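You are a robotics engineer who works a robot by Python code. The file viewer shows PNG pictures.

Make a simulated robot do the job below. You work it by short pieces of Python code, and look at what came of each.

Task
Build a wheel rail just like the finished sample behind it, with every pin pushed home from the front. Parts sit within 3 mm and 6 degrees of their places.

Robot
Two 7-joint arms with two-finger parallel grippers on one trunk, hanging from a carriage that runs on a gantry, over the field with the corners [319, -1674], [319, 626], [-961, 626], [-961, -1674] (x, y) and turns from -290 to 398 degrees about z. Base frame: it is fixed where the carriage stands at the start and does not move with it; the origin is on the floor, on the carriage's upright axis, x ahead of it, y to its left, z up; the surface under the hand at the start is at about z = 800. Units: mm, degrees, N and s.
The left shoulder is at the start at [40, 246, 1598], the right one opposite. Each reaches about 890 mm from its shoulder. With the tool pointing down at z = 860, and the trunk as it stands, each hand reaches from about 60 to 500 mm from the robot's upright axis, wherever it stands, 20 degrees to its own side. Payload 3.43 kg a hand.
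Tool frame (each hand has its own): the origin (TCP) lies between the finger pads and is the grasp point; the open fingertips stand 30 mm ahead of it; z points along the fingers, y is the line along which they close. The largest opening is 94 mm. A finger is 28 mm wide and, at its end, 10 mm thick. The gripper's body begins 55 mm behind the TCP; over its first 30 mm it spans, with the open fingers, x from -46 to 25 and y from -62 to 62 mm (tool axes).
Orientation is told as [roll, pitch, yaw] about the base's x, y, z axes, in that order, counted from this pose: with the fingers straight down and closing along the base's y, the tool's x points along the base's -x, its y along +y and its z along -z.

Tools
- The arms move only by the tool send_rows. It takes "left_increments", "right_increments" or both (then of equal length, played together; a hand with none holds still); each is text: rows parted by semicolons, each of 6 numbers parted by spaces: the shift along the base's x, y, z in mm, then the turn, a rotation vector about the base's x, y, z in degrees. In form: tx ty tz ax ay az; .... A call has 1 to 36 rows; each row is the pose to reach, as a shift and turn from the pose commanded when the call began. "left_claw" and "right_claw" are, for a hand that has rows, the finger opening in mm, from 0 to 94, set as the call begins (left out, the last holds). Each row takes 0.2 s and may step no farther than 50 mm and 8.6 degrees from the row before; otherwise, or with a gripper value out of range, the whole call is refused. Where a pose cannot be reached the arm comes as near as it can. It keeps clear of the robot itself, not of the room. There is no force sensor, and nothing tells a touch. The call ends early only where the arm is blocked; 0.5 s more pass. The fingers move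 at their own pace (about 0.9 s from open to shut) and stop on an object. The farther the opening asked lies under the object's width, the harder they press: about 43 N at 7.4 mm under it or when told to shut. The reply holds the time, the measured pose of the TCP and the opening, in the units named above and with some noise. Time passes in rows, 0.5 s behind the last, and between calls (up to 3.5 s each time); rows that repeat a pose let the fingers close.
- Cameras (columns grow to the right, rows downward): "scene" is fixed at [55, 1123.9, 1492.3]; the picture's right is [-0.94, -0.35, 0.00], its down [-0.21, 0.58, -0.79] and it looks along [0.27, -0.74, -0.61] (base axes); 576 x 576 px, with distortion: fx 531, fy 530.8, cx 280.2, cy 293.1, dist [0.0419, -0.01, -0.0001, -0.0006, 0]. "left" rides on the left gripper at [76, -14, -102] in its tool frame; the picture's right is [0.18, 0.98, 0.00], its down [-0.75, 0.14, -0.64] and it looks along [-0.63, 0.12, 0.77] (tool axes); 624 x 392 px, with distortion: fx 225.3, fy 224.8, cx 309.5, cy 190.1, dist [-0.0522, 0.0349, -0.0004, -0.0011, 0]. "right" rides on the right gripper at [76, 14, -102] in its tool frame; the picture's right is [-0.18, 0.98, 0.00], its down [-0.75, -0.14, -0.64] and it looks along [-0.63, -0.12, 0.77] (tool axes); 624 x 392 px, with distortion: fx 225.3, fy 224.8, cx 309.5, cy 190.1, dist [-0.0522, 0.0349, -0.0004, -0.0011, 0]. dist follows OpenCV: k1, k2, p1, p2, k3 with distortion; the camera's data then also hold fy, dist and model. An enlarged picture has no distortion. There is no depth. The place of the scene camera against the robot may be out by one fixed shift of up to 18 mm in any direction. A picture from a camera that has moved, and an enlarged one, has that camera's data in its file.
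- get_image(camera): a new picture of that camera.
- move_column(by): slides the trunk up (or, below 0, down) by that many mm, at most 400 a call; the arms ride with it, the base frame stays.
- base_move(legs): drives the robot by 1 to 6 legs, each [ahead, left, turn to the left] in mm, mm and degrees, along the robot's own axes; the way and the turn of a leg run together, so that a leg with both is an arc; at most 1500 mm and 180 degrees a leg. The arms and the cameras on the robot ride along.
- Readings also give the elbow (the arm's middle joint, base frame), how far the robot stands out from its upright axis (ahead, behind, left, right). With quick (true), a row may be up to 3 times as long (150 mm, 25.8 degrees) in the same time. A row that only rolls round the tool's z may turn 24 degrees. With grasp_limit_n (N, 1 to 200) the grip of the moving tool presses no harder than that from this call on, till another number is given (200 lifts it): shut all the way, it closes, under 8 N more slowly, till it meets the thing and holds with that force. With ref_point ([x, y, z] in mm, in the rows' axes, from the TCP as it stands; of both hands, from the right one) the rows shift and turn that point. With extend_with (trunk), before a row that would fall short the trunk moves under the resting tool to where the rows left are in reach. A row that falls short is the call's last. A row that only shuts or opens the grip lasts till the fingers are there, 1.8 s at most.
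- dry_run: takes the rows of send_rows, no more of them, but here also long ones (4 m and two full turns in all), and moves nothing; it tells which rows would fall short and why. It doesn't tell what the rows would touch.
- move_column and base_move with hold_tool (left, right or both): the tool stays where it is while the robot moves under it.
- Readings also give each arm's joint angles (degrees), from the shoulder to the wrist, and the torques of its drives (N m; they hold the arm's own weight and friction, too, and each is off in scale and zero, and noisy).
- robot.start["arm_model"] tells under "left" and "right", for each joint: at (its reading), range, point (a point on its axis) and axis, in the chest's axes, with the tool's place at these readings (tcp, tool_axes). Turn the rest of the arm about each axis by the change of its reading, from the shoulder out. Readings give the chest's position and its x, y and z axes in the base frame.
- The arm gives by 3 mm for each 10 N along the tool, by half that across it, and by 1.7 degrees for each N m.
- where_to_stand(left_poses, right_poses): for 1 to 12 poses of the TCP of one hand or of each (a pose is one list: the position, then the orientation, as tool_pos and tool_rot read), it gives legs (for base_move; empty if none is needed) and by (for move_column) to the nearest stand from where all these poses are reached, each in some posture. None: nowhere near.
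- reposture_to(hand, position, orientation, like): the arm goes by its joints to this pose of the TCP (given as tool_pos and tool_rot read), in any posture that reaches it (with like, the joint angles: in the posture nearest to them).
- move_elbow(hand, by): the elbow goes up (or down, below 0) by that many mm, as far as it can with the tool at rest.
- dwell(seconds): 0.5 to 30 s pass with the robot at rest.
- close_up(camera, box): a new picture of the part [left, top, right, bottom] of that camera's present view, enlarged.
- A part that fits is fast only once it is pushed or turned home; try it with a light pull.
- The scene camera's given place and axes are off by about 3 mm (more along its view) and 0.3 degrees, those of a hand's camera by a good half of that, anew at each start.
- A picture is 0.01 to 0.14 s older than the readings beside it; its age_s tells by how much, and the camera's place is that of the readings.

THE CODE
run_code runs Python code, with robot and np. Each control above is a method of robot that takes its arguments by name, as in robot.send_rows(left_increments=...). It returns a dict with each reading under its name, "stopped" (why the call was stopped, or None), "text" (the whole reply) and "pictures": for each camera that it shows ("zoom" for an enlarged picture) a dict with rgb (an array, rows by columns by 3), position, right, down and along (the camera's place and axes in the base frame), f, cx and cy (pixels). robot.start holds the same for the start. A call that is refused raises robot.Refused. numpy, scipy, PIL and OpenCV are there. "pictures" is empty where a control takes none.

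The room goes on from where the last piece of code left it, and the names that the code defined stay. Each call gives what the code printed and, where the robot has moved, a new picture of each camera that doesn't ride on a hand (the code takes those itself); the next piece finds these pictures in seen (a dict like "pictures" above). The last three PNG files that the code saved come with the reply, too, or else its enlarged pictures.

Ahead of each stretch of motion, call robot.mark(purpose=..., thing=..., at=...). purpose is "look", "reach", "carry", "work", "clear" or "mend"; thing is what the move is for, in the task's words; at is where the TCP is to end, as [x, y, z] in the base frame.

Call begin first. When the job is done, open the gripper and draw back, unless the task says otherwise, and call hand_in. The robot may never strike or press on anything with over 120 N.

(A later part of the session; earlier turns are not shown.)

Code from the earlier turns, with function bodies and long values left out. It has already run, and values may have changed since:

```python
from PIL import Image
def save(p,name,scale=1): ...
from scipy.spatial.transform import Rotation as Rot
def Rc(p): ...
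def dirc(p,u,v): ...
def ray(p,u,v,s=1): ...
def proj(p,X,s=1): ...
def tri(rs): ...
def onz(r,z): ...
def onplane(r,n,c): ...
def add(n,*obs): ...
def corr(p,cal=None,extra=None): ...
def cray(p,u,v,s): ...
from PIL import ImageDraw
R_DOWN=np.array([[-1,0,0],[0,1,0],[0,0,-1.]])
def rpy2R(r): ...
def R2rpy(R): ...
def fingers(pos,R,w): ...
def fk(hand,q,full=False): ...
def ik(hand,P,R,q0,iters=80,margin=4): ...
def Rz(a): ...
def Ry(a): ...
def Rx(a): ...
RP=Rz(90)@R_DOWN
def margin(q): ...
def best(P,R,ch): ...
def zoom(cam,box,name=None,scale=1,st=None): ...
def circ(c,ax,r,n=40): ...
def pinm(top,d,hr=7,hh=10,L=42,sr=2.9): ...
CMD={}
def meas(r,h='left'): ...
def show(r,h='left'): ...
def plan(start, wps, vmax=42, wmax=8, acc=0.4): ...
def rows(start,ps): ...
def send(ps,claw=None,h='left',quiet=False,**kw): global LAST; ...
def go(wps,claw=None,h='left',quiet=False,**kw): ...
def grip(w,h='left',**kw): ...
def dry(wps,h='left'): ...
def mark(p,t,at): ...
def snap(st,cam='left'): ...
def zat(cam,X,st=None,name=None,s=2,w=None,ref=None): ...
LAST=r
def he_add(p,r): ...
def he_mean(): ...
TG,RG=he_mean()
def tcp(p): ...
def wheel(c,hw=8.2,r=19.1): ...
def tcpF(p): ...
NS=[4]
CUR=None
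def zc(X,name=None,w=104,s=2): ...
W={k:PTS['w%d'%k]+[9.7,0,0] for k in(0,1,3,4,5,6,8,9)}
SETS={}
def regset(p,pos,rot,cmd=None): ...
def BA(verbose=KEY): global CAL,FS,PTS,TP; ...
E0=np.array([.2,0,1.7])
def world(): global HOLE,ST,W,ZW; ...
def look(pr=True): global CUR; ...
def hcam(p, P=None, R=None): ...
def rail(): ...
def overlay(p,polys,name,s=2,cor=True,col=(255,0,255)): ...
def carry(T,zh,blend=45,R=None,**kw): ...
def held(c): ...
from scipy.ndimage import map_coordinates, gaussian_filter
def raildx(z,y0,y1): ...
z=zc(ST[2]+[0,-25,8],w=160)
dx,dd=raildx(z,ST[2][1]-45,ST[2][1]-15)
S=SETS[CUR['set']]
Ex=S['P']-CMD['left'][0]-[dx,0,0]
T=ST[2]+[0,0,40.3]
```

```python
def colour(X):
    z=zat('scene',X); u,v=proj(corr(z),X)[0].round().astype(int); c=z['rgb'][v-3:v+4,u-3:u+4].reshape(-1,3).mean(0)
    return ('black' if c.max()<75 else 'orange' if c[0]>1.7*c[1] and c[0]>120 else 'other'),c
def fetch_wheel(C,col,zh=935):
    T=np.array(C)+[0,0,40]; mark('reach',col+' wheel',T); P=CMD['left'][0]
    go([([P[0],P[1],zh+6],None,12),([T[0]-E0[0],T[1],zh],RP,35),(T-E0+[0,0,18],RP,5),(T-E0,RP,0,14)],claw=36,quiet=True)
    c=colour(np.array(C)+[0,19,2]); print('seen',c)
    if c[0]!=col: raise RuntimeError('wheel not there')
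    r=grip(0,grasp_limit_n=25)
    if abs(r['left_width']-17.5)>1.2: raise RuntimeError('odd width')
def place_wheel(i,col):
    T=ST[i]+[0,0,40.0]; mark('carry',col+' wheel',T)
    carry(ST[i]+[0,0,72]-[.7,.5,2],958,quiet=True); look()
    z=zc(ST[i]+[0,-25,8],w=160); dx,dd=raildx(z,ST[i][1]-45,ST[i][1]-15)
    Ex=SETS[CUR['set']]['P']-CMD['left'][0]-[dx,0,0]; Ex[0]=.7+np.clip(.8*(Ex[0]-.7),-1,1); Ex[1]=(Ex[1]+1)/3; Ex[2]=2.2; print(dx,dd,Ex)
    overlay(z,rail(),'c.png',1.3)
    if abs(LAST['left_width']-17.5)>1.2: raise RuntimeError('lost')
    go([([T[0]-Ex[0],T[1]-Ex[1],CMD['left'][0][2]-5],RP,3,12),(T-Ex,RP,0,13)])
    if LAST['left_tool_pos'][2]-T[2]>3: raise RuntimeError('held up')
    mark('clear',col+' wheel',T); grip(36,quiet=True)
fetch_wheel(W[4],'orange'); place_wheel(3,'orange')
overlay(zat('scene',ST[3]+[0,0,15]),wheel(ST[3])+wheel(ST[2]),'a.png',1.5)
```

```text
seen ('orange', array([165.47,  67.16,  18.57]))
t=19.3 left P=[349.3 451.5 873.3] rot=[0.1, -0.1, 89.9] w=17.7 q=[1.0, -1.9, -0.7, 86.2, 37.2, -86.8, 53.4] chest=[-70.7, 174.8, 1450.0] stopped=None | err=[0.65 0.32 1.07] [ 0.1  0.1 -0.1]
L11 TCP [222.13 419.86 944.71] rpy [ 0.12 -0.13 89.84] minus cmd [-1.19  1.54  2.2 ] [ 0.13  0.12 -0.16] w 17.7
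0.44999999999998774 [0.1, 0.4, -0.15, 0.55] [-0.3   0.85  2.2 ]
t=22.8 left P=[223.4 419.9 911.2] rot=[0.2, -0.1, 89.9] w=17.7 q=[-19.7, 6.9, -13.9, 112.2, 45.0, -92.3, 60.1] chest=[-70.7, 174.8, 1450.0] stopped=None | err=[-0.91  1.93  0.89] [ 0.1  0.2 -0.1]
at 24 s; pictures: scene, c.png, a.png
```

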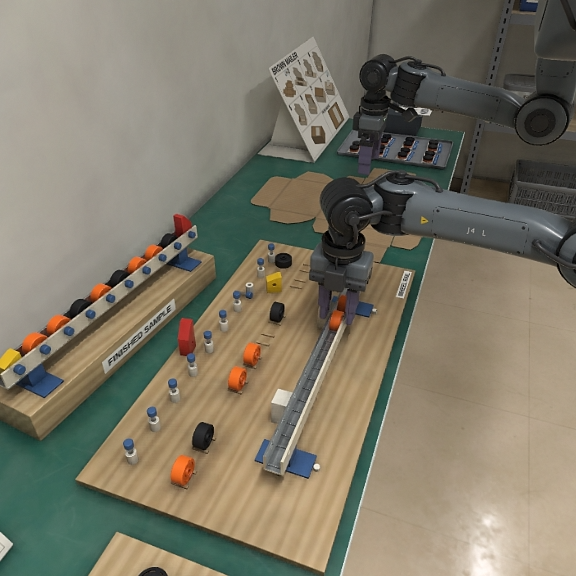

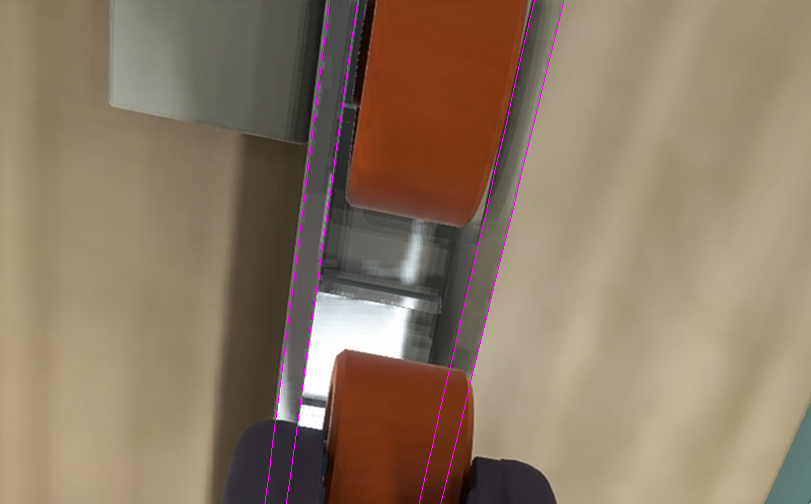

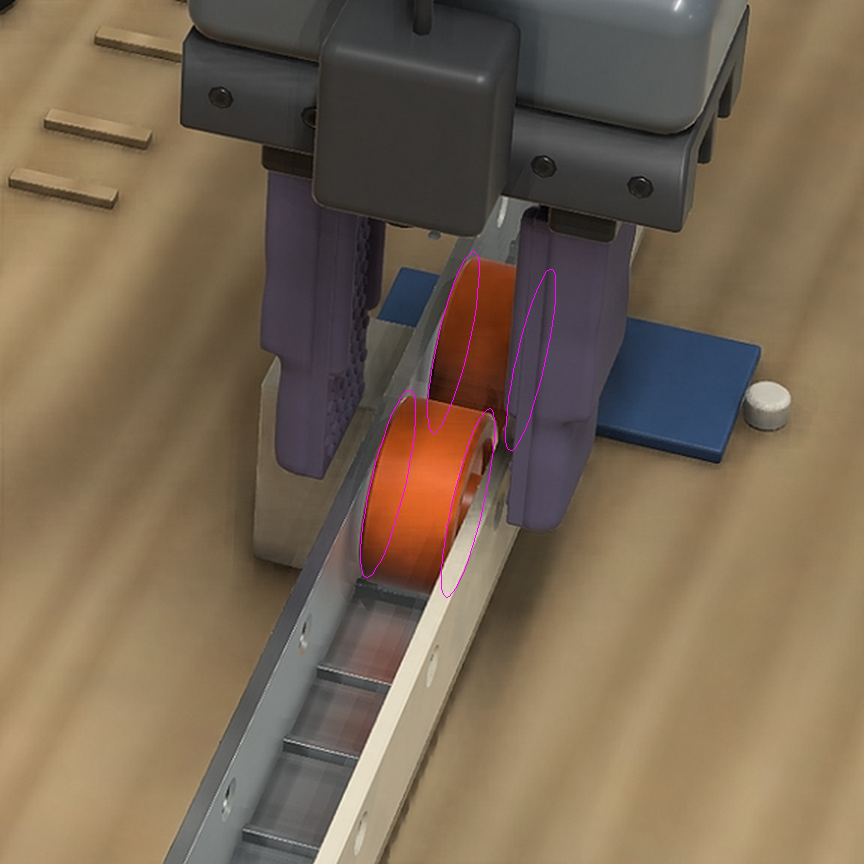

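```python
def place_wheel(i,col):
    T=ST[i]+[0,0,40.0]; mark('carry',col+' wheel',T)
    carry(ST[i]+[0,0,72]-[0,.5,2],958,quiet=True); look()
    z=zc(ST[i]+[0,-25,8],w=160); dx,dd=raildx(z,ST[i][1]-45,ST[i][1]-15)
    Ex=SETS[CUR['set']]['P']-CMD['left'][0]-[dx,0,0]; Ex[0]=np.clip(.75*Ex[0],-1.3,1.3); Ex[1]=(Ex[1]+1)/3; Ex[2]=2.0; print(dx,dd,Ex)
    if abs(LAST['left_width']-17.5)>1.2: raise RuntimeError('lost')
    go([([T[0]-Ex[0],T[1]-Ex[1],CMD['left'][0][2]-5],RP,3,12),(T-Ex,RP,0,13)])
    if LAST['left_tool_pos'][2]-T[2]>3: raise RuntimeError('held up')
    mark('clear',col+' wheel',T); grip(36,quiet=True)
fetch_wheel(W[3],'black'); place_wheel(4,'black')
overlay(zat('scene',ST[4]+[0,0,15]),wheel(ST[4]),'a.png',1.3)
fetch_wheel(W[5],'orange'); place_wheel(5,'orange')
overlay(zat('scene',ST[5]+[0,0,15]),wheel(ST[5]),'b.png',1.3)
```

```text
seen ('black', array([31.29, 28.49, 27.41]))
t=26.8 left P=[347.9 389.1 873.9] rot=[0.2, -0.1, 89.9] w=17.8 q=[0.8, -2.1, -10.2, 86.2, 38.8, -86.8, 61.2] chest=[-70.7, 174.8, 1450.0] stopped=None | err=[-0.95  0.16  1.54] [ 0.1  0.2 -0.1]
L12 TCP [225.53 467.63 945.48] rpy [ 0.13 -0.11 89.85] minus cmd [1.53 1.3  2.97] [ 0.11  0.13 -0.15] w 17.6
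0.5999999999999872 [3.0, 0.5, 0.55, 1.1] [0.7  0.77 2.  ]
t=30.0 left P=[222.8 467.1 912.5] rot=[0.1, -0.1, 89.9] w=17.6 q=[-20.0, 3.5, -4.1, 111.8, 45.8, -92.6, 49.1] chest=[-70.6, 174.7, 1450.0] stopped=None | err=[-0.5   1.03  1.99] [ 0.1  0.1 -0.1]
seen ('orange', array([158.33,  63.1 ,  18.2 ]))
t=34.2 left P=[348.7 513.4 873. ] rot=[0.2, -0.1, 89.8] w=17.5 q=[3.2, -1.6, 8.7, 84.2, 38.2, -86.5, 43.0] chest=[-70.7, 174.8, 1450.0] stopped=None | err=[-0.13 -0.13  0.79] [ 0.1  0.2 -0.2]
L13 TCP [223.25 514.13 942.36] rpy [ 0.12 -0.17 89.77] minus cmd [-0.74 -0.22 -0.15] [ 0.17  0.12 -0.23] w 17.5
-0.750000000000008 [-0.7, -0.3, 2.75, -0.25] [0.   0.26 2.  ]
t=37.3 left P=[222.5 514.7 912.1] rot=[0.2, 0.0, 89.8] w=17.5 q=[-18.2, 0.5, 5.8, 110.1, 44.9, -93.2, 39.5] chest=[-70.7, 174.8, 1450.1] stopped=None | err=[-1.49  0.1   1.59] [ 0.   0.2 -0.2]
at 38 s; pictures: scene, a.png, b.png
```

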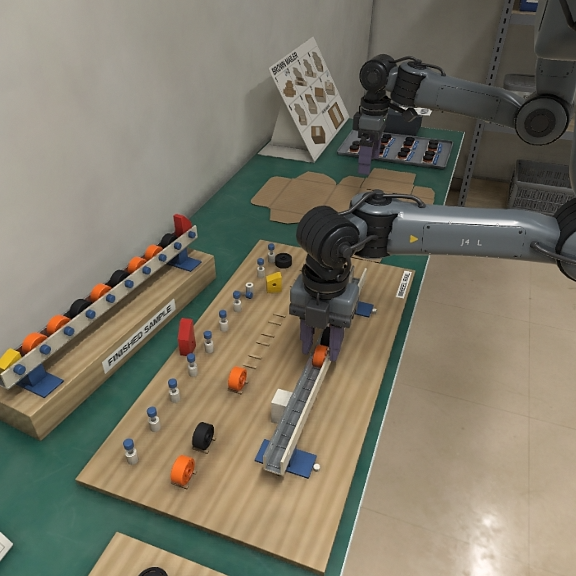

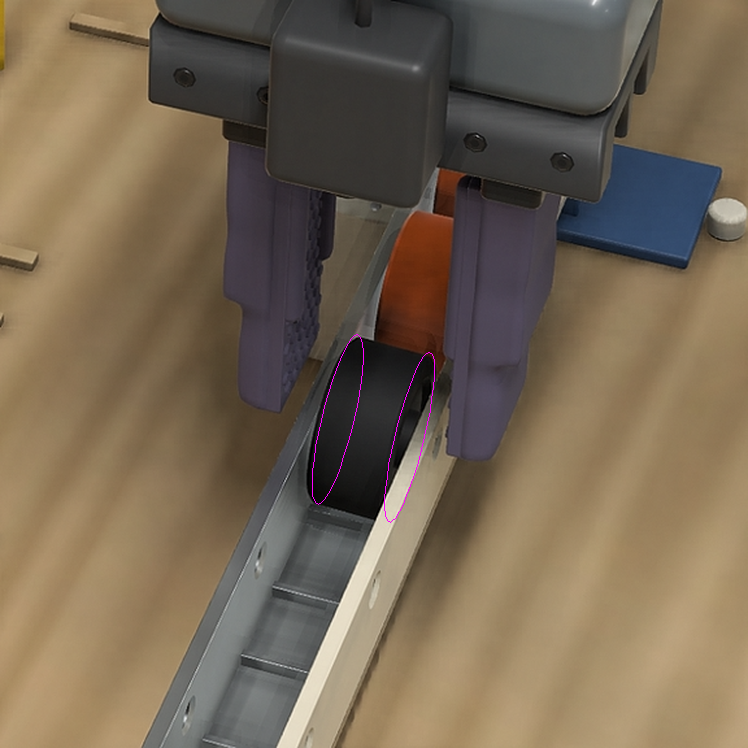

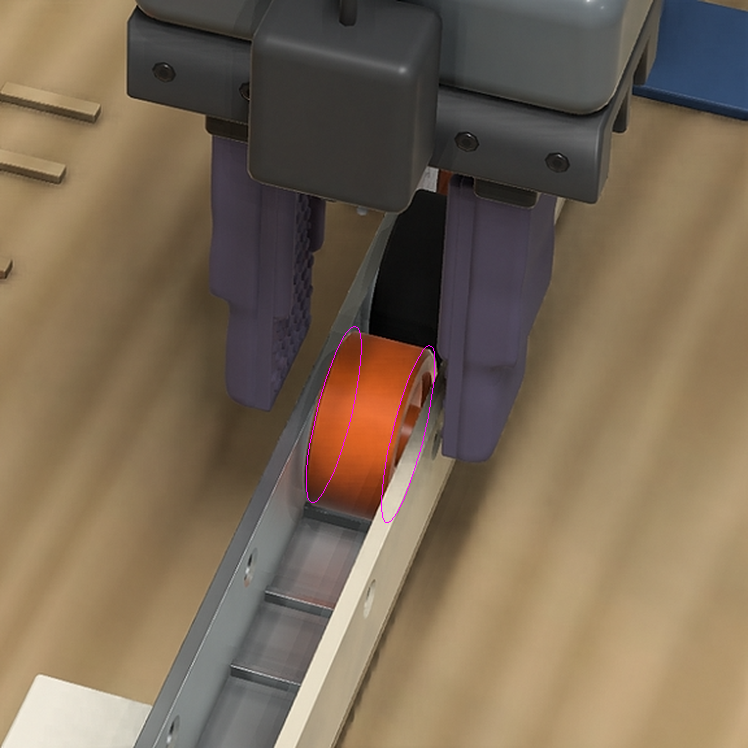

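```python
fetch_wheel(W[8],'black'); place_wheel(6,'black')
overlay(zat('scene',ST[6]+[0,0,15]),wheel(ST[6]),'a.png',1.3)
fetch_wheel(W[6],'orange'); place_wheel(7,'orange')
overlay(zat('scene',ST[7]+[0,0,15]),wheel(ST[7]),'b.png',1.3)
fetch_wheel(W[9],'orange'); place_wheel(8,'orange')
overlay(zat('scene',ST[8]+[0,0,15]),wheel(ST[8]),'c.png',1.3)
```

```text
seen ('black', array([27.06, 23.35, 21.04]))
t=42.1 left P=[349.1 697.9 873.9] rot=[0.1, 0.0, 90.4] w=17.6 q=[16.0, 6.4, 33.7, 66.8, 31.4, -82.7, 24.9] chest=[-70.7, 174.8, 1450.0] stopped=None | err=[ 0.45 -1.47  1.63] [-0.   0.1  0.4]
L14 TCP [222.42 561.7  945.57] rpy [ 0.06 -0.02 90.32] minus cmd [-1.56 -0.68  3.06] [0.02 0.06 0.32] w 17.6
-0.3500000000000094 [-0.9, -0.55, 3.0, -0.3] [-0.9   0.11  2.  ]
t=45.9 left P=[224.9 563.6 927.1] rot=[0.2, 0.5, 90.2] w=17.7 q=[-15.3, 0.4, 14.2, 109.4, 43.4, -96.8, 33.2] chest=[-73.1, 174.9, 1451.4] stopped=None | err=[ 0.01  0.83 16.59] [-0.5  0.2  0.2]
Traceback (most recent call last):
  File "code33", line 2, in <module>
    fetch_wheel(W[8],'black'); place_wheel(6,'black')
                               ~~~~~~~~~~~^^^^^^^^^^^
  File "code32", line 9, in place_wheel
    if LAST['left_tool_pos'][2]-T[2]>3: raise RuntimeError('held up')
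                                        ^^^^^^^^^^^^^^^^^^^^^^^^^^^^^
RuntimeError: held up
at 46 s; pictures: scene, 119_zoom.png, 123_zoom.png
```

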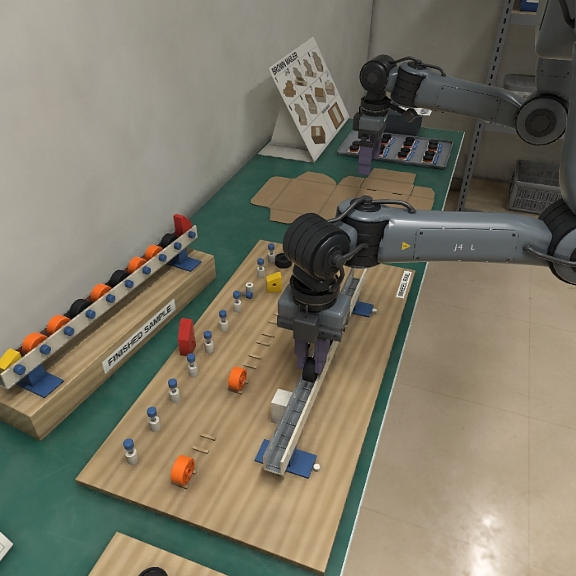

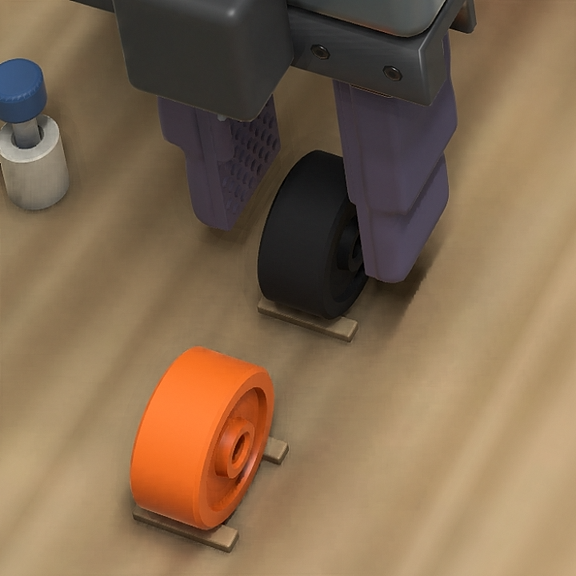

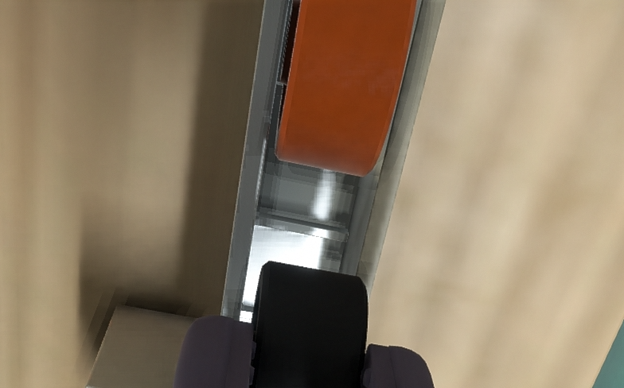

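```python
mark('mend','black wheel',[224,562.9,929])
go([([223.9,562.7,927.5],RP,0,15)]); look()
z=zc(ST[6]+[0,-20,8],w=160); print(raildx(z,ST[6][1]-45,ST[6][1]-15))
overlay(z,rail()+wheel(held([0,0,40])),'a.png',2)
overlay(zat('scene',ST[6]+[0,0,15]),rail()+wheel(held([0,0,40])),'b.png',2)
```

```text
t=46.8 left P=[225.4 563.3 929.4] rot=[0.2, -0.1, 90.3] w=17.6 q=[-15.9, 1.4, 13.3, 110.2, 43.6, -97.1, 34.3] chest=[-72.7, 174.1, 1451.1] stopped=None | err=[1.5 0.6 1.9] [0.1 0.2 0.3]
L15 TCP [225.07 563.05 929.63] rpy [ 0.19 -0.07 90.24] minus cmd [1.17 0.35 2.13] [0.07 0.19 0.24] w 17.6
(np.float64(-0.15000000000001013), [-0.1, 0.2, -2.05, 0.5])
at 47 s; pictures: scene, a.png, b.png
```

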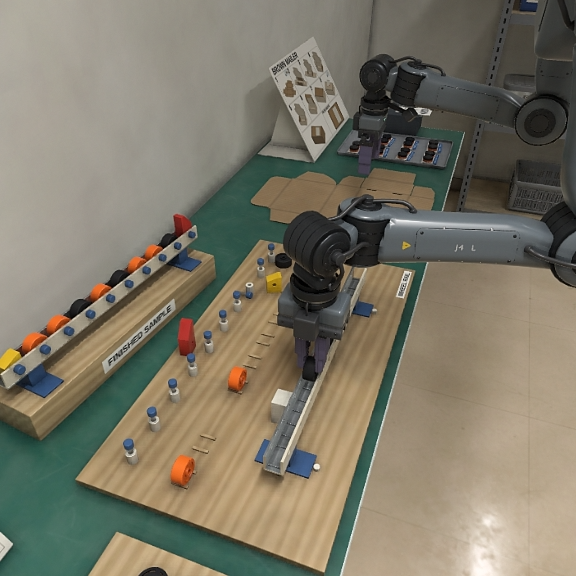

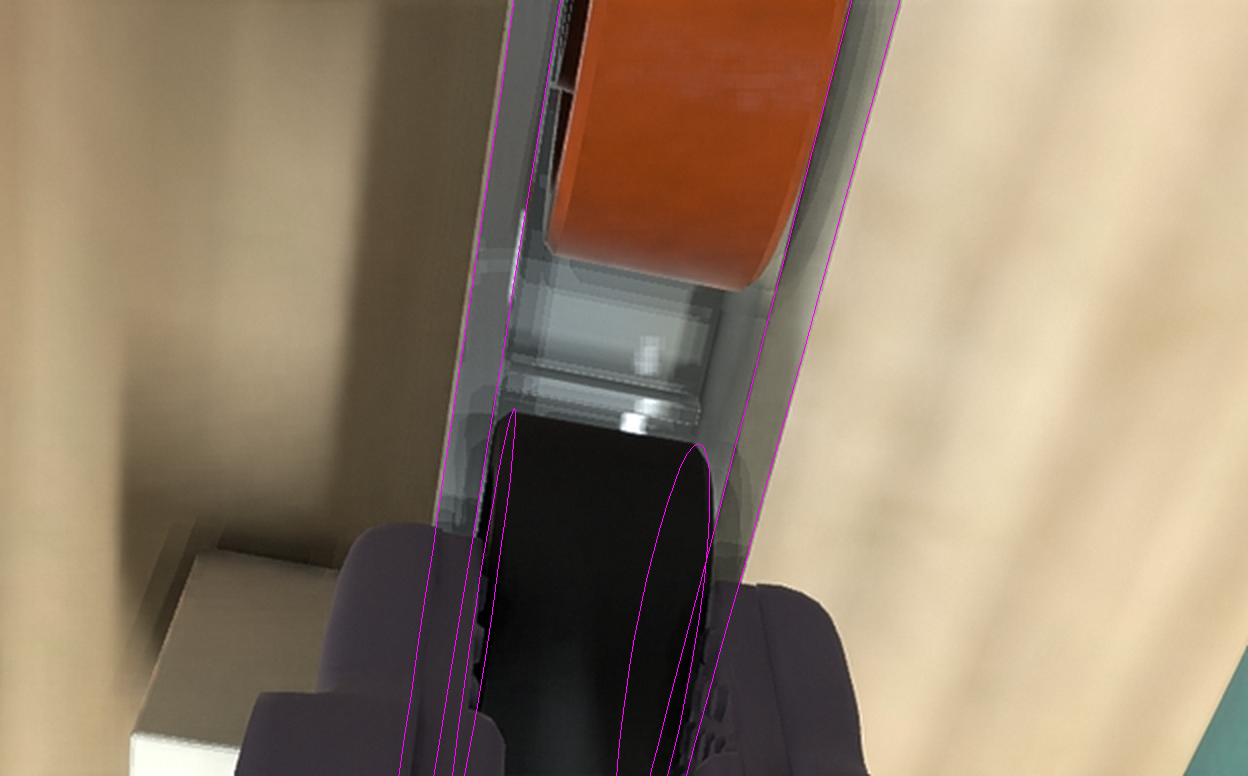

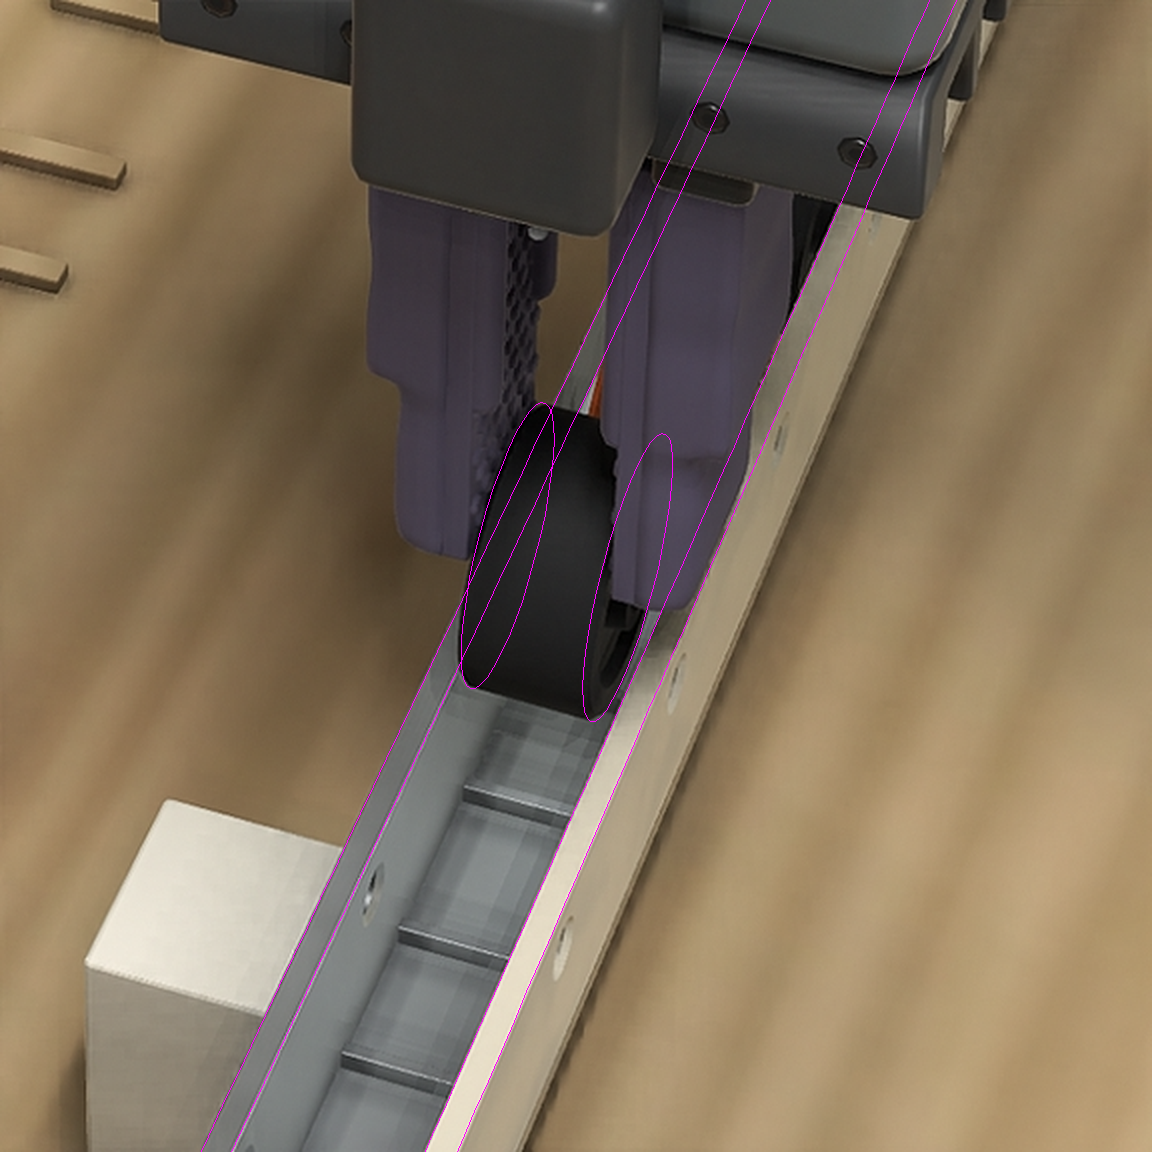

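```python
T=ST[6]+[0,0,40]; mark('mend','black wheel',T)
go([([222.6,562.5,926.8],RP,1,4),([222.6,562.5,910.5],RP,0,9)])
if LAST['left_tool_pos'][2]-T[2]<3:
    mark('clear','black wheel',T); grip(36,quiet=True)
overlay(zat('scene',ST[6]+[0,0,15]),wheel(ST[6]),'a.png',1.3)
```

```text
t=47.7 left P=[223.8 562.6 913.5] rot=[0.1, -0.1, 90.3] w=17.6 q=[-15.1, -1.3, 15.4, 107.7, 43.1, -94.0, 31.9] chest=[-72.7, 173.9, 1451.4] stopped=None | err=[1.2 0.1 3. ] [0.1 0.1 0.3]
at 49 s; pictures: scene, a.png
```

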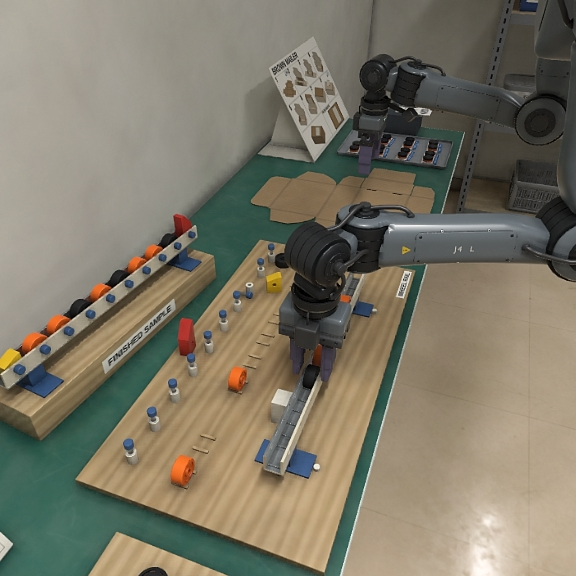

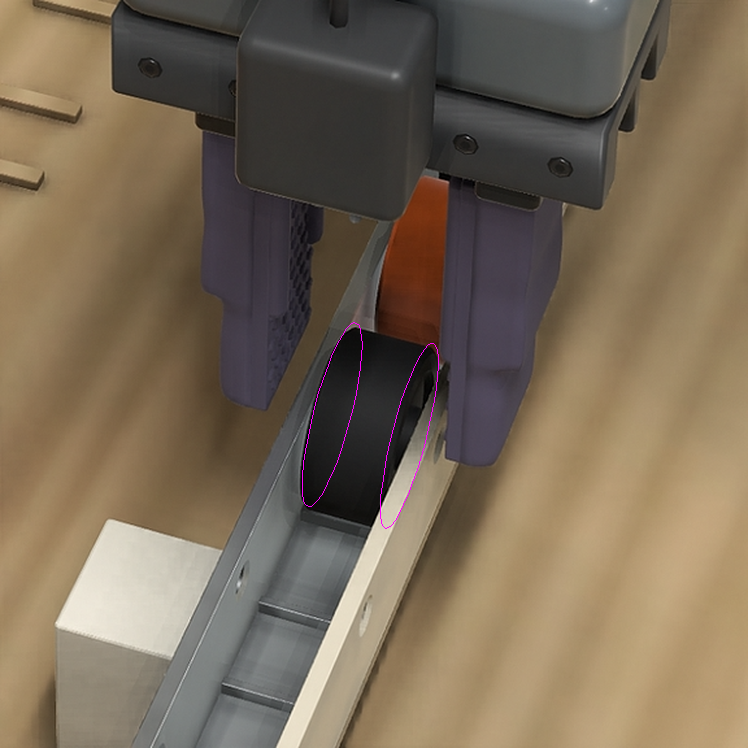

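```python
def place_wheel(i,col,y0=-45,y1=-15):
    T=ST[i]+[0,0,40.0]; mark('carry',col+' wheel',T); P=CMD['left'][0]; H=ST[i]+[0,0,59]-[.3,.5,2]
    go([([P[0],P[1],961],None,45),([H[0],H[1],961],RP,16),(H+[0,0,15],RP,0,20),(H,RP,0,11)],quiet=True); look()
    z=zc(ST[i]+[0,-25,8],w=160); dx,dd=raildx(z,ST[i][1]+y0,ST[i][1]+y1)
    Ex=SETS[CUR['set']]['P']-CMD['left'][0]-[dx,0,0]; Ex[0]=np.clip(.3+.9*(Ex[0]-.3),-1.8,1.8); Ex[1]=(Ex[1]+1)/3; Ex[2]=2.0; print(dx,dd,Ex)
    overlay(z,rail(),'c.png',1.3)
    if abs(LAST['left_width']-17.5)>1.2: raise RuntimeError('lost')
    go([([T[0]-Ex[0],T[1]-Ex[1],CMD['left'][0][2]-1.5],RP,1,5),(T-Ex,RP,0,10)])
    if LAST['left_tool_pos'][2]-T[2]>3: raise RuntimeError('held up')
    mark('clear',col+' wheel',T); grip(36,quiet=True)
fetch_wheel(W[6],'orange'); place_wheel(7,'orange')
overlay(zat('scene',ST[7]+[0,0,15]),wheel(ST[7]),'a.png',1.3)
fetch_wheel(W[9],'orange'); place_wheel(8,'orange')
overlay(zat('scene',ST[8]+[0,0,15]),wheel(ST[8]),'b.png',1.3)
```

```text
seen ('orange', array([176.37,  73.96,  23.12]))
t=52.2 left P=[349.9 575.5 872.6] rot=[0.1, 0.0, 90.3] w=17.5 q=[6.7, -0.6, 17.9, 80.3, 37.2, -85.8, 35.3] chest=[-72.7, 173.9, 1451.4] stopped=None | err=[1.14 0.33 0.34] [-0.   0.1  0.3]
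L16 TCP [225.07 610.26 932.62] rpy [ 0.11 -0.07 90.21] minus cmd [ 1.4  -0.14  3.12] [0.07 0.11 0.21] w 17.5
-0.45000000000000906 [3.0, -0.5, -0.55, 0.15] [1.69 0.29 2.  ]
t=55.6 left P=[225.2 609.3 912.6] rot=[0.1, -0.1, 90.3] w=17.5 q=[-10.7, -1.0, 22.9, 103.4, 44.8, -94.5, 22.7] chest=[-72.8, 173.9, 1451.5] stopped=None | err=[ 2.92 -1.31  2.09] [0.1 0.1 0.3]
seen ('orange', array([160.61,  69.1 ,  24.55]))
t=59.9 left P=[349.1 761.  874.2] rot=[0.2, -0.1, 90.3] w=17.5 q=[22.6, 12.3, 40.1, 55.2, 30.3, -78.8, 19.0] chest=[-72.8, 174.0, 1451.5] stopped=None | err=[ 0.8  -0.37  1.94] [0.1 0.2 0.3]
L17 TCP [222.   658.96 932.28] rpy [ 0.14 -0.08 90.29] minus cmd [-1.66  0.54  2.78] [0.08 0.14 0.29] w 17.5
-1.6500000000000048 [1.95, -1.7, 2.35, -1.1] [0.02 0.51 2.  ]
t=63.4 left P=[223.8 658.3 912.5] rot=[0.2, -0.1, 90.3] w=17.5 q=[-6.0, 0.3, 30.8, 98.3, 42.8, -94.7, 16.7] chest=[-72.8, 174.0, 1451.5] stopped=None | err=[-0.14 -0.1   1.99] [0.1 0.2 0.3]
at 64 s; pictures: scene, a.png, c.png, b.png
```

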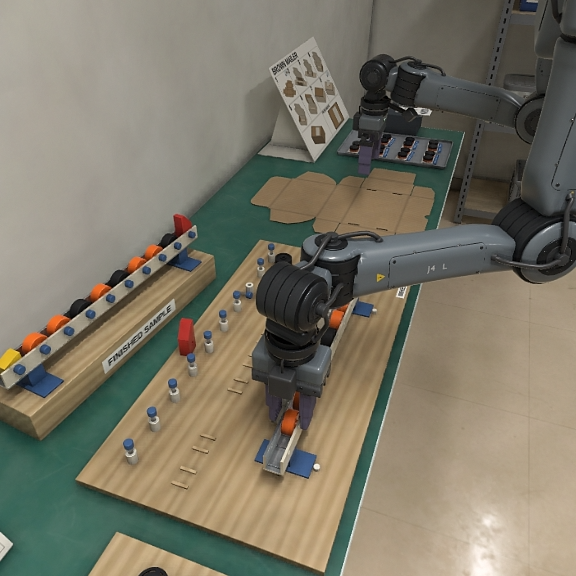

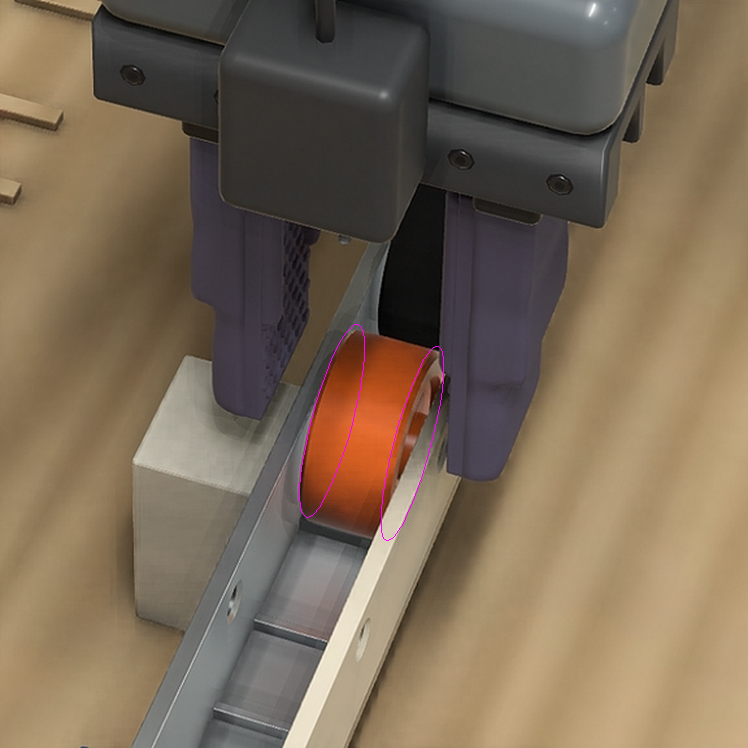

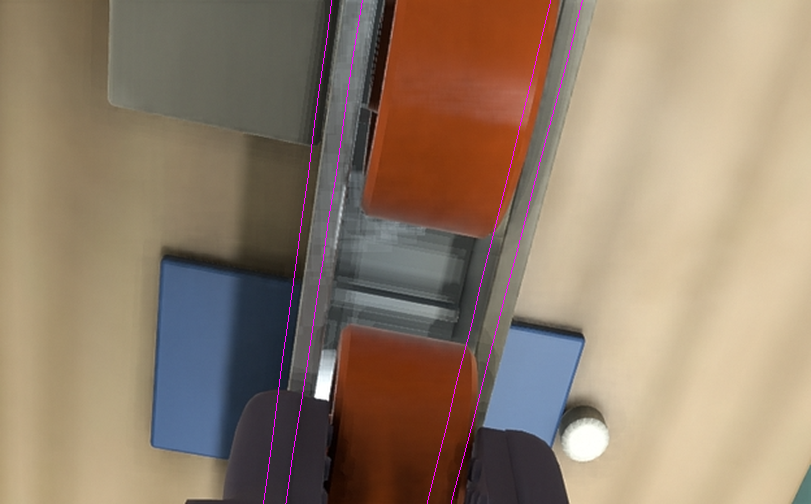

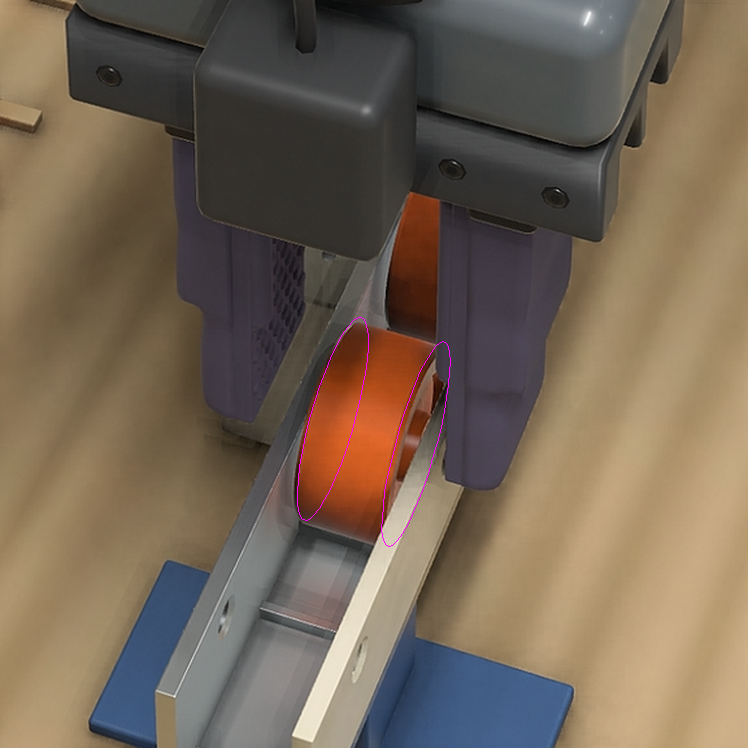

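```python
yc=np.mean([PTS[k] for k in('yA','yB','yC','yD')],0); d=(PTS['yC']+PTS['yD']-PTS['yA']-PTS['yB'])/2; ya=np.degrees(np.arctan2(d[1],d[0])); print(yc,ya,np.linalg.norm(d[:2]),np.linalg.norm(PTS['yA']-PTS['yB']),PTS['yA'],PTS['yC'],PTS['yE'])
ZB=813.9
def prism(prof,c,az,hw=9.8):
    # prof: (s,z) outline, s from the tall to the low end; c: base centre
    R=Rz(az); P=np.array(prof+prof[:1],float)
    A=np.c_[P[:,0],np.full(len(P),hw),P[:,1]]@R.T+c; B=np.c_[P[:,0],np.full(len(P),-hw),P[:,1]]@R.T+c
    return [A,B]+[np.array([a,b]) for a,b in zip(A,B)]
YP=[(-14.8,0),(-14.8,38.05),(-9.9,38.05),(14.8,29.1),(14.8,0)]
YC=np.array([yc[0],yc[1],ZB]); RY=Rz(ya)@R_DOWN
T=np.array([yc[0],yc[1],873.6]); mark('reach','yellow ramp block',T); P=CMD['left'][0]
go([([P[0],P[1],942],None,12),([T[0],T[1],935],RY,35),(T-E0+[0,0,18],RY,5),(T-E0,RY,0,14)],claw=36); look()
overlay(zat('scene',YC+[0,0,35]),prism(YP,YC,ya),'a.png',2)
overlay(zc(T-[0,0,35],w=160),prism(YP,YC,ya),'b.png',2)
```

```text
[390.12 301.16 847.45] 27.967100207033464 29.683226620808366 19.595847539896354 [372.47 302.88 851.94] [398.67 316.8  842.9 ] [372.6  302.92 814.08]
t=67.8 left P=[389.3 301.7 873.5] rot=[-0.1, 0.2, 28.3] w=35.5 q=[8.4, -4.8, -17.6, 76.3, 23.1, -85.5, 23.1] chest=[-72.8, 174.0, 1451.5] stopped=None | err=[-0.62  0.54  1.6 ] [-0.18  0.13  0.33]
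L18 TCP [389.47 301.29 873.99] rpy [-0.1   0.17 28.17] minus cmd [-0.45  0.13  2.09] [-0.17  0.1   0.21] w 35.5
at 68 s; pictures: scene, a.png, b.png
```

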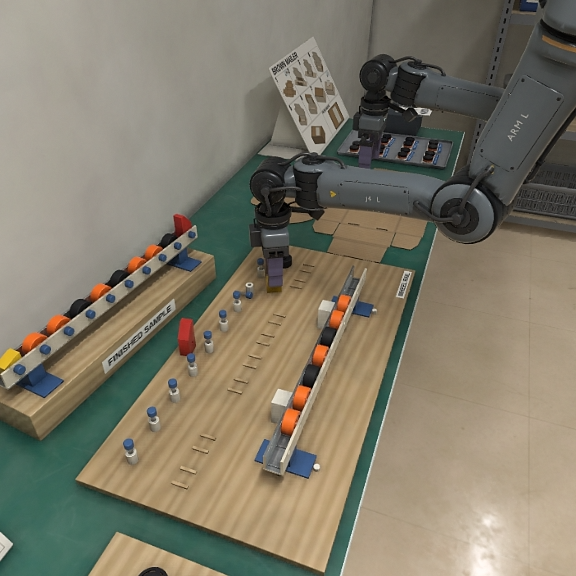

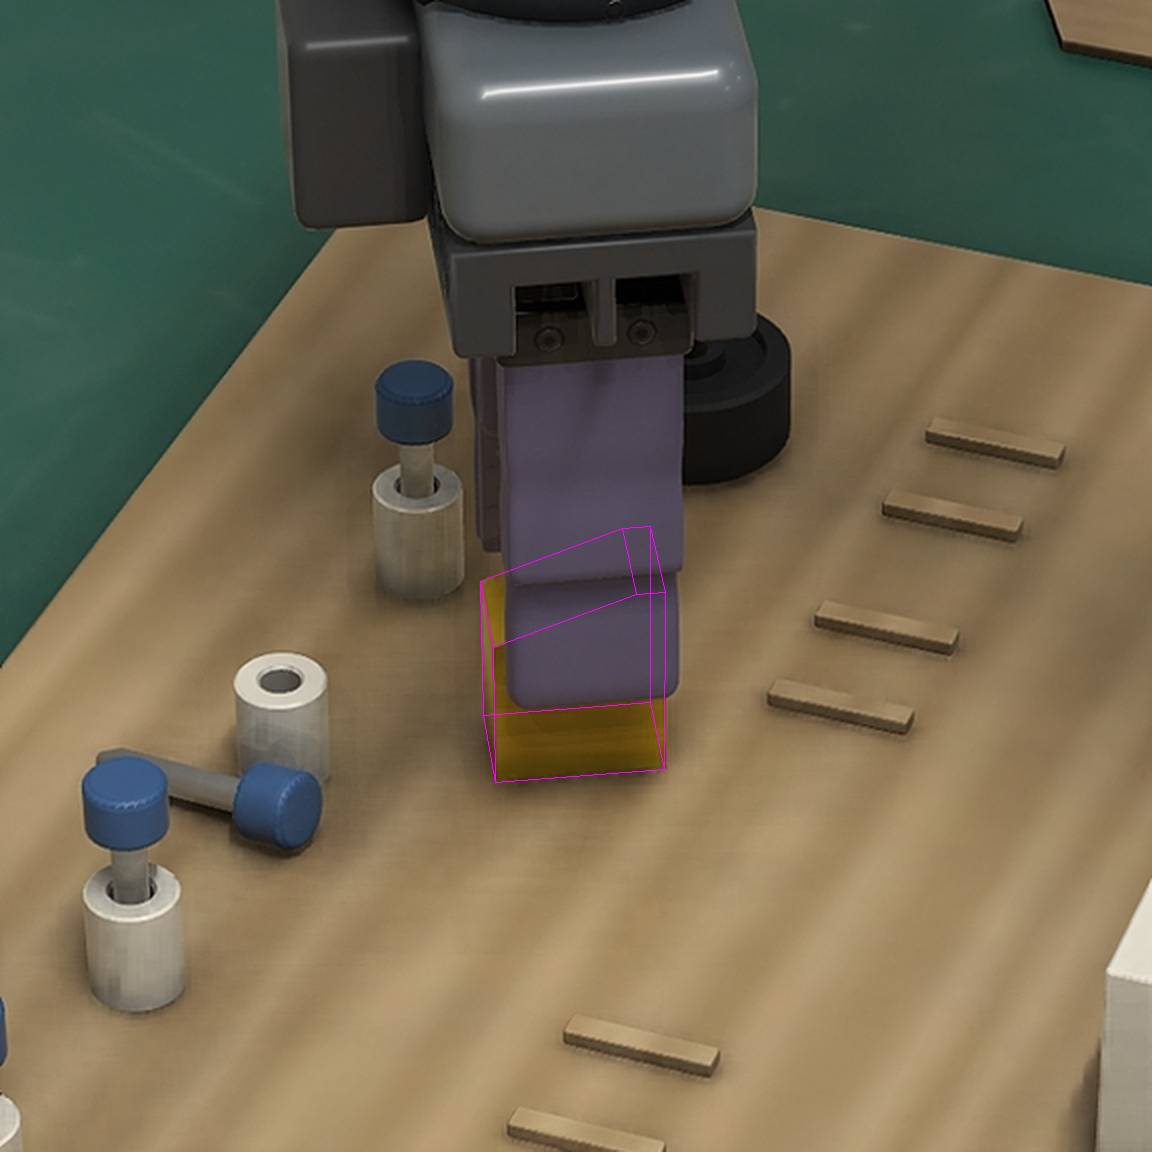

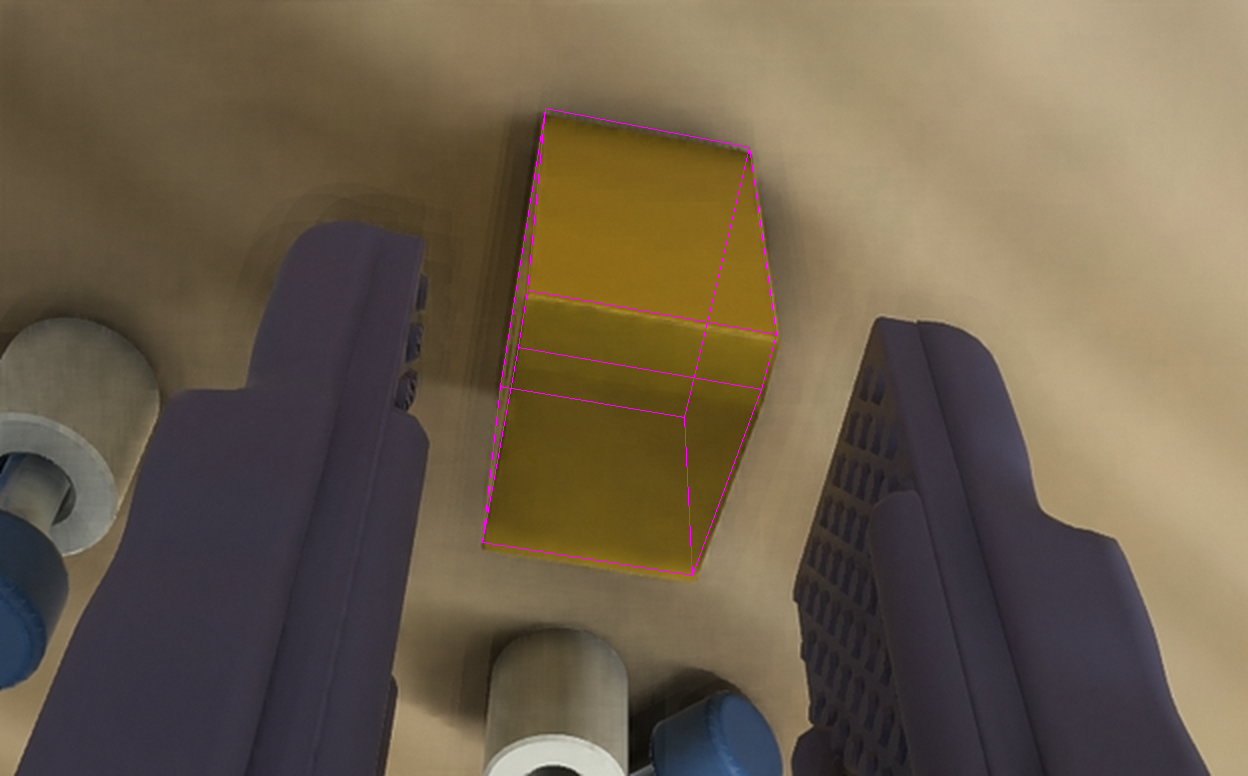

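```python
grip(0,grasp_limit_n=25)
T=ST[9]+[0,-.9,39.8]; mark('carry','yellow ramp block',T); P=CMD['left'][0]; H=np.array([T[0]-.3,T[1]-.3,942.5])
go([([P[0],P[1],968],None,45),([H[0]+20,H[1]-15,968],RP,20),(H+[0,0,13],RP,5,20),(H,RP,0,11)]); look()
S=SETS[CUR['set']]; B=held([-.9,0,60])
zy1=zat('scene',B+[0,0,0]); overlay(zy1,prism(YP,B,90)+rail(),'a.png',2)
zy2=zc(B+[0,0,5],w=160); overlay(zy2,prism(YP,B,90)+rail(),'b.png',2); print(B,raildx(zy2,ST[9][1]-45,ST[9][1]-20))
```

```text
t=69.1 left P=[389.4 301.6 873.4] rot=[-0.1, 0.2, 28.3] w=19.4 q=[8.4, -4.8, -17.6, 76.2, 23.1, -85.4, 23.1] chest=[-72.8, 174.0, 1451.5] stopped=None | err=[-0.52  0.44  1.5 ] [-0.18  0.13  0.33]
t=73.1 left P=[224.8 706.8 944.2] rot=[-0.1, -0.1, 89.9] w=19.1 q=[-4.0, 5.9, 34.0, 97.5, 43.7, -100.3, 12.7] chest=[-72.8, 173.9, 1451.5] stopped=None | err=[1.15 1.06 1.7 ] [ 0.1 -0.1 -0.1]
L19 TCP [224.48 707.13 944.62] rpy [-0.06 -0.11 89.83] minus cmd [0.83 1.39 2.12] [ 0.11 -0.06 -0.17] w 19.1
[224.55 708.15 884.62] (np.float64(0.44999999999998774), [0.45, 0.3, 0.35, 0.75])
at 73 s; pictures: scene, a.png, b.png
```

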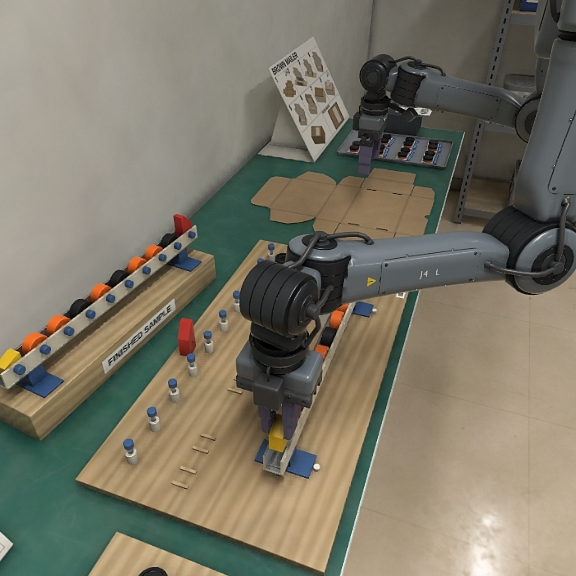

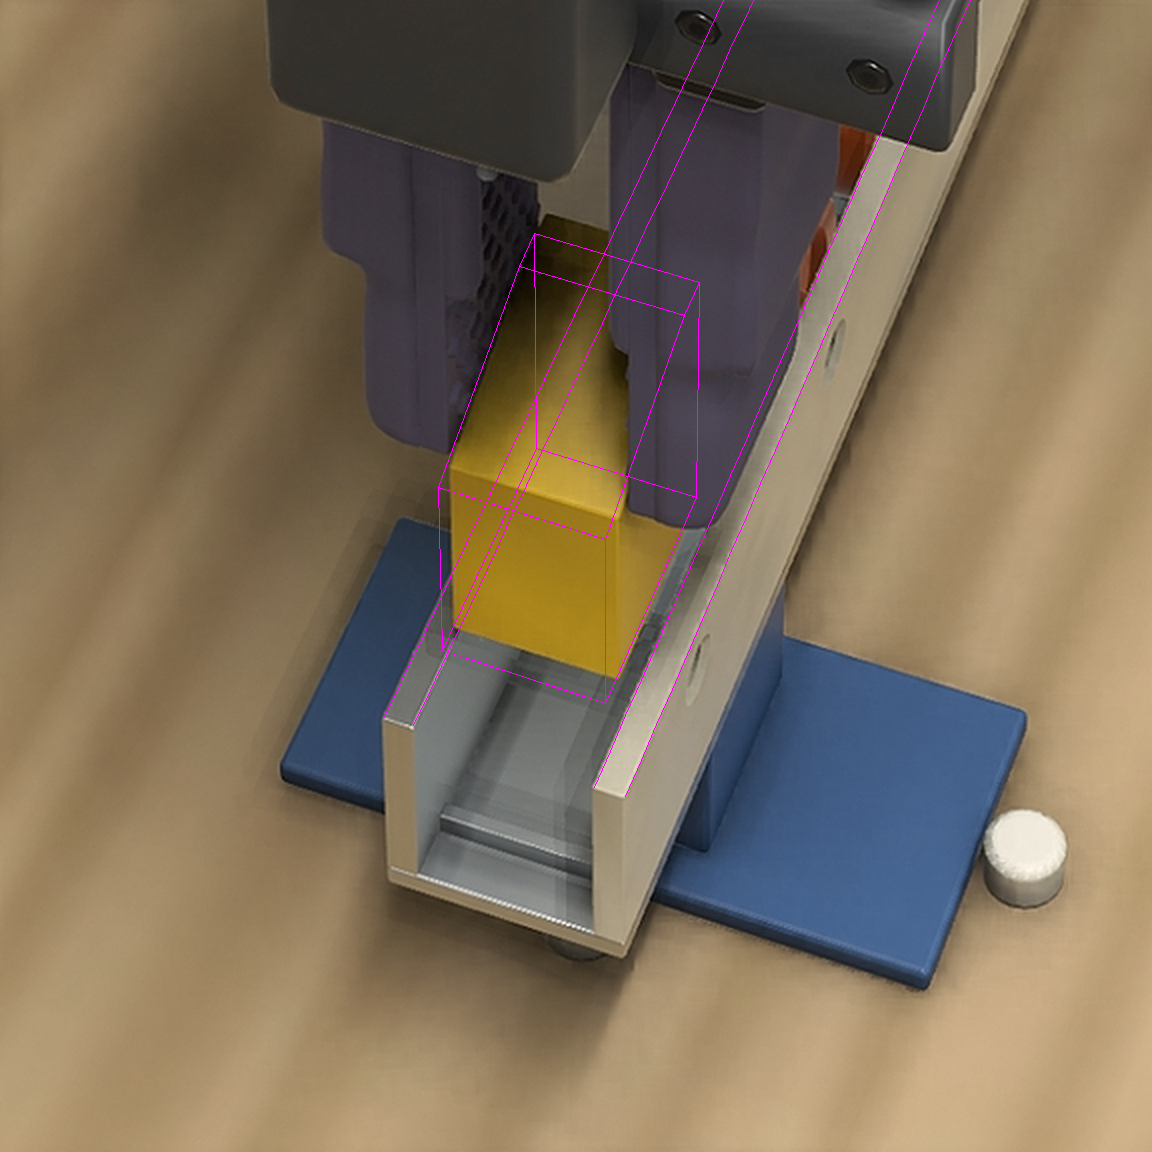

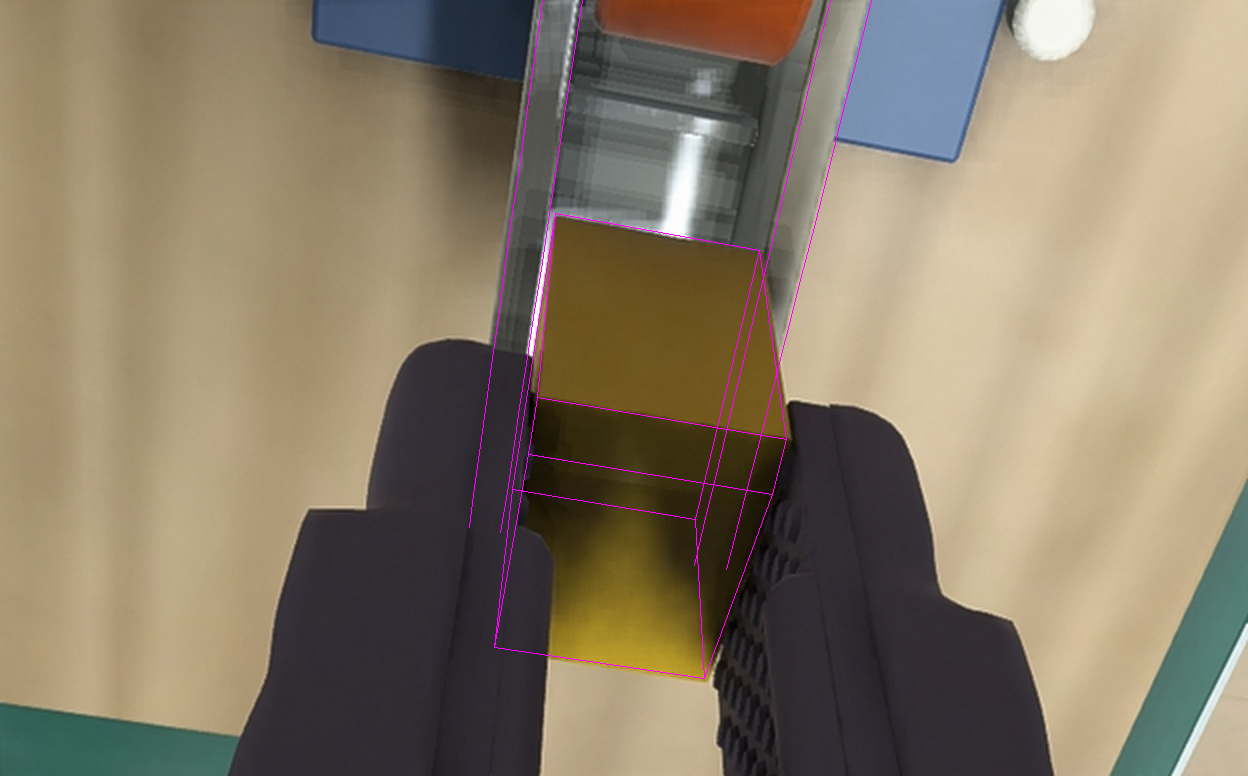

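```python
zy3=zc([200,680,820],'a.png',w=160); zy4=zc([433,730,850],'b.png',w=160); zy5=zat('scene',held([-22,0,-62]),name='c.png')
```

```text
at 73 s; pictures: a.png, b.png, c.png
```

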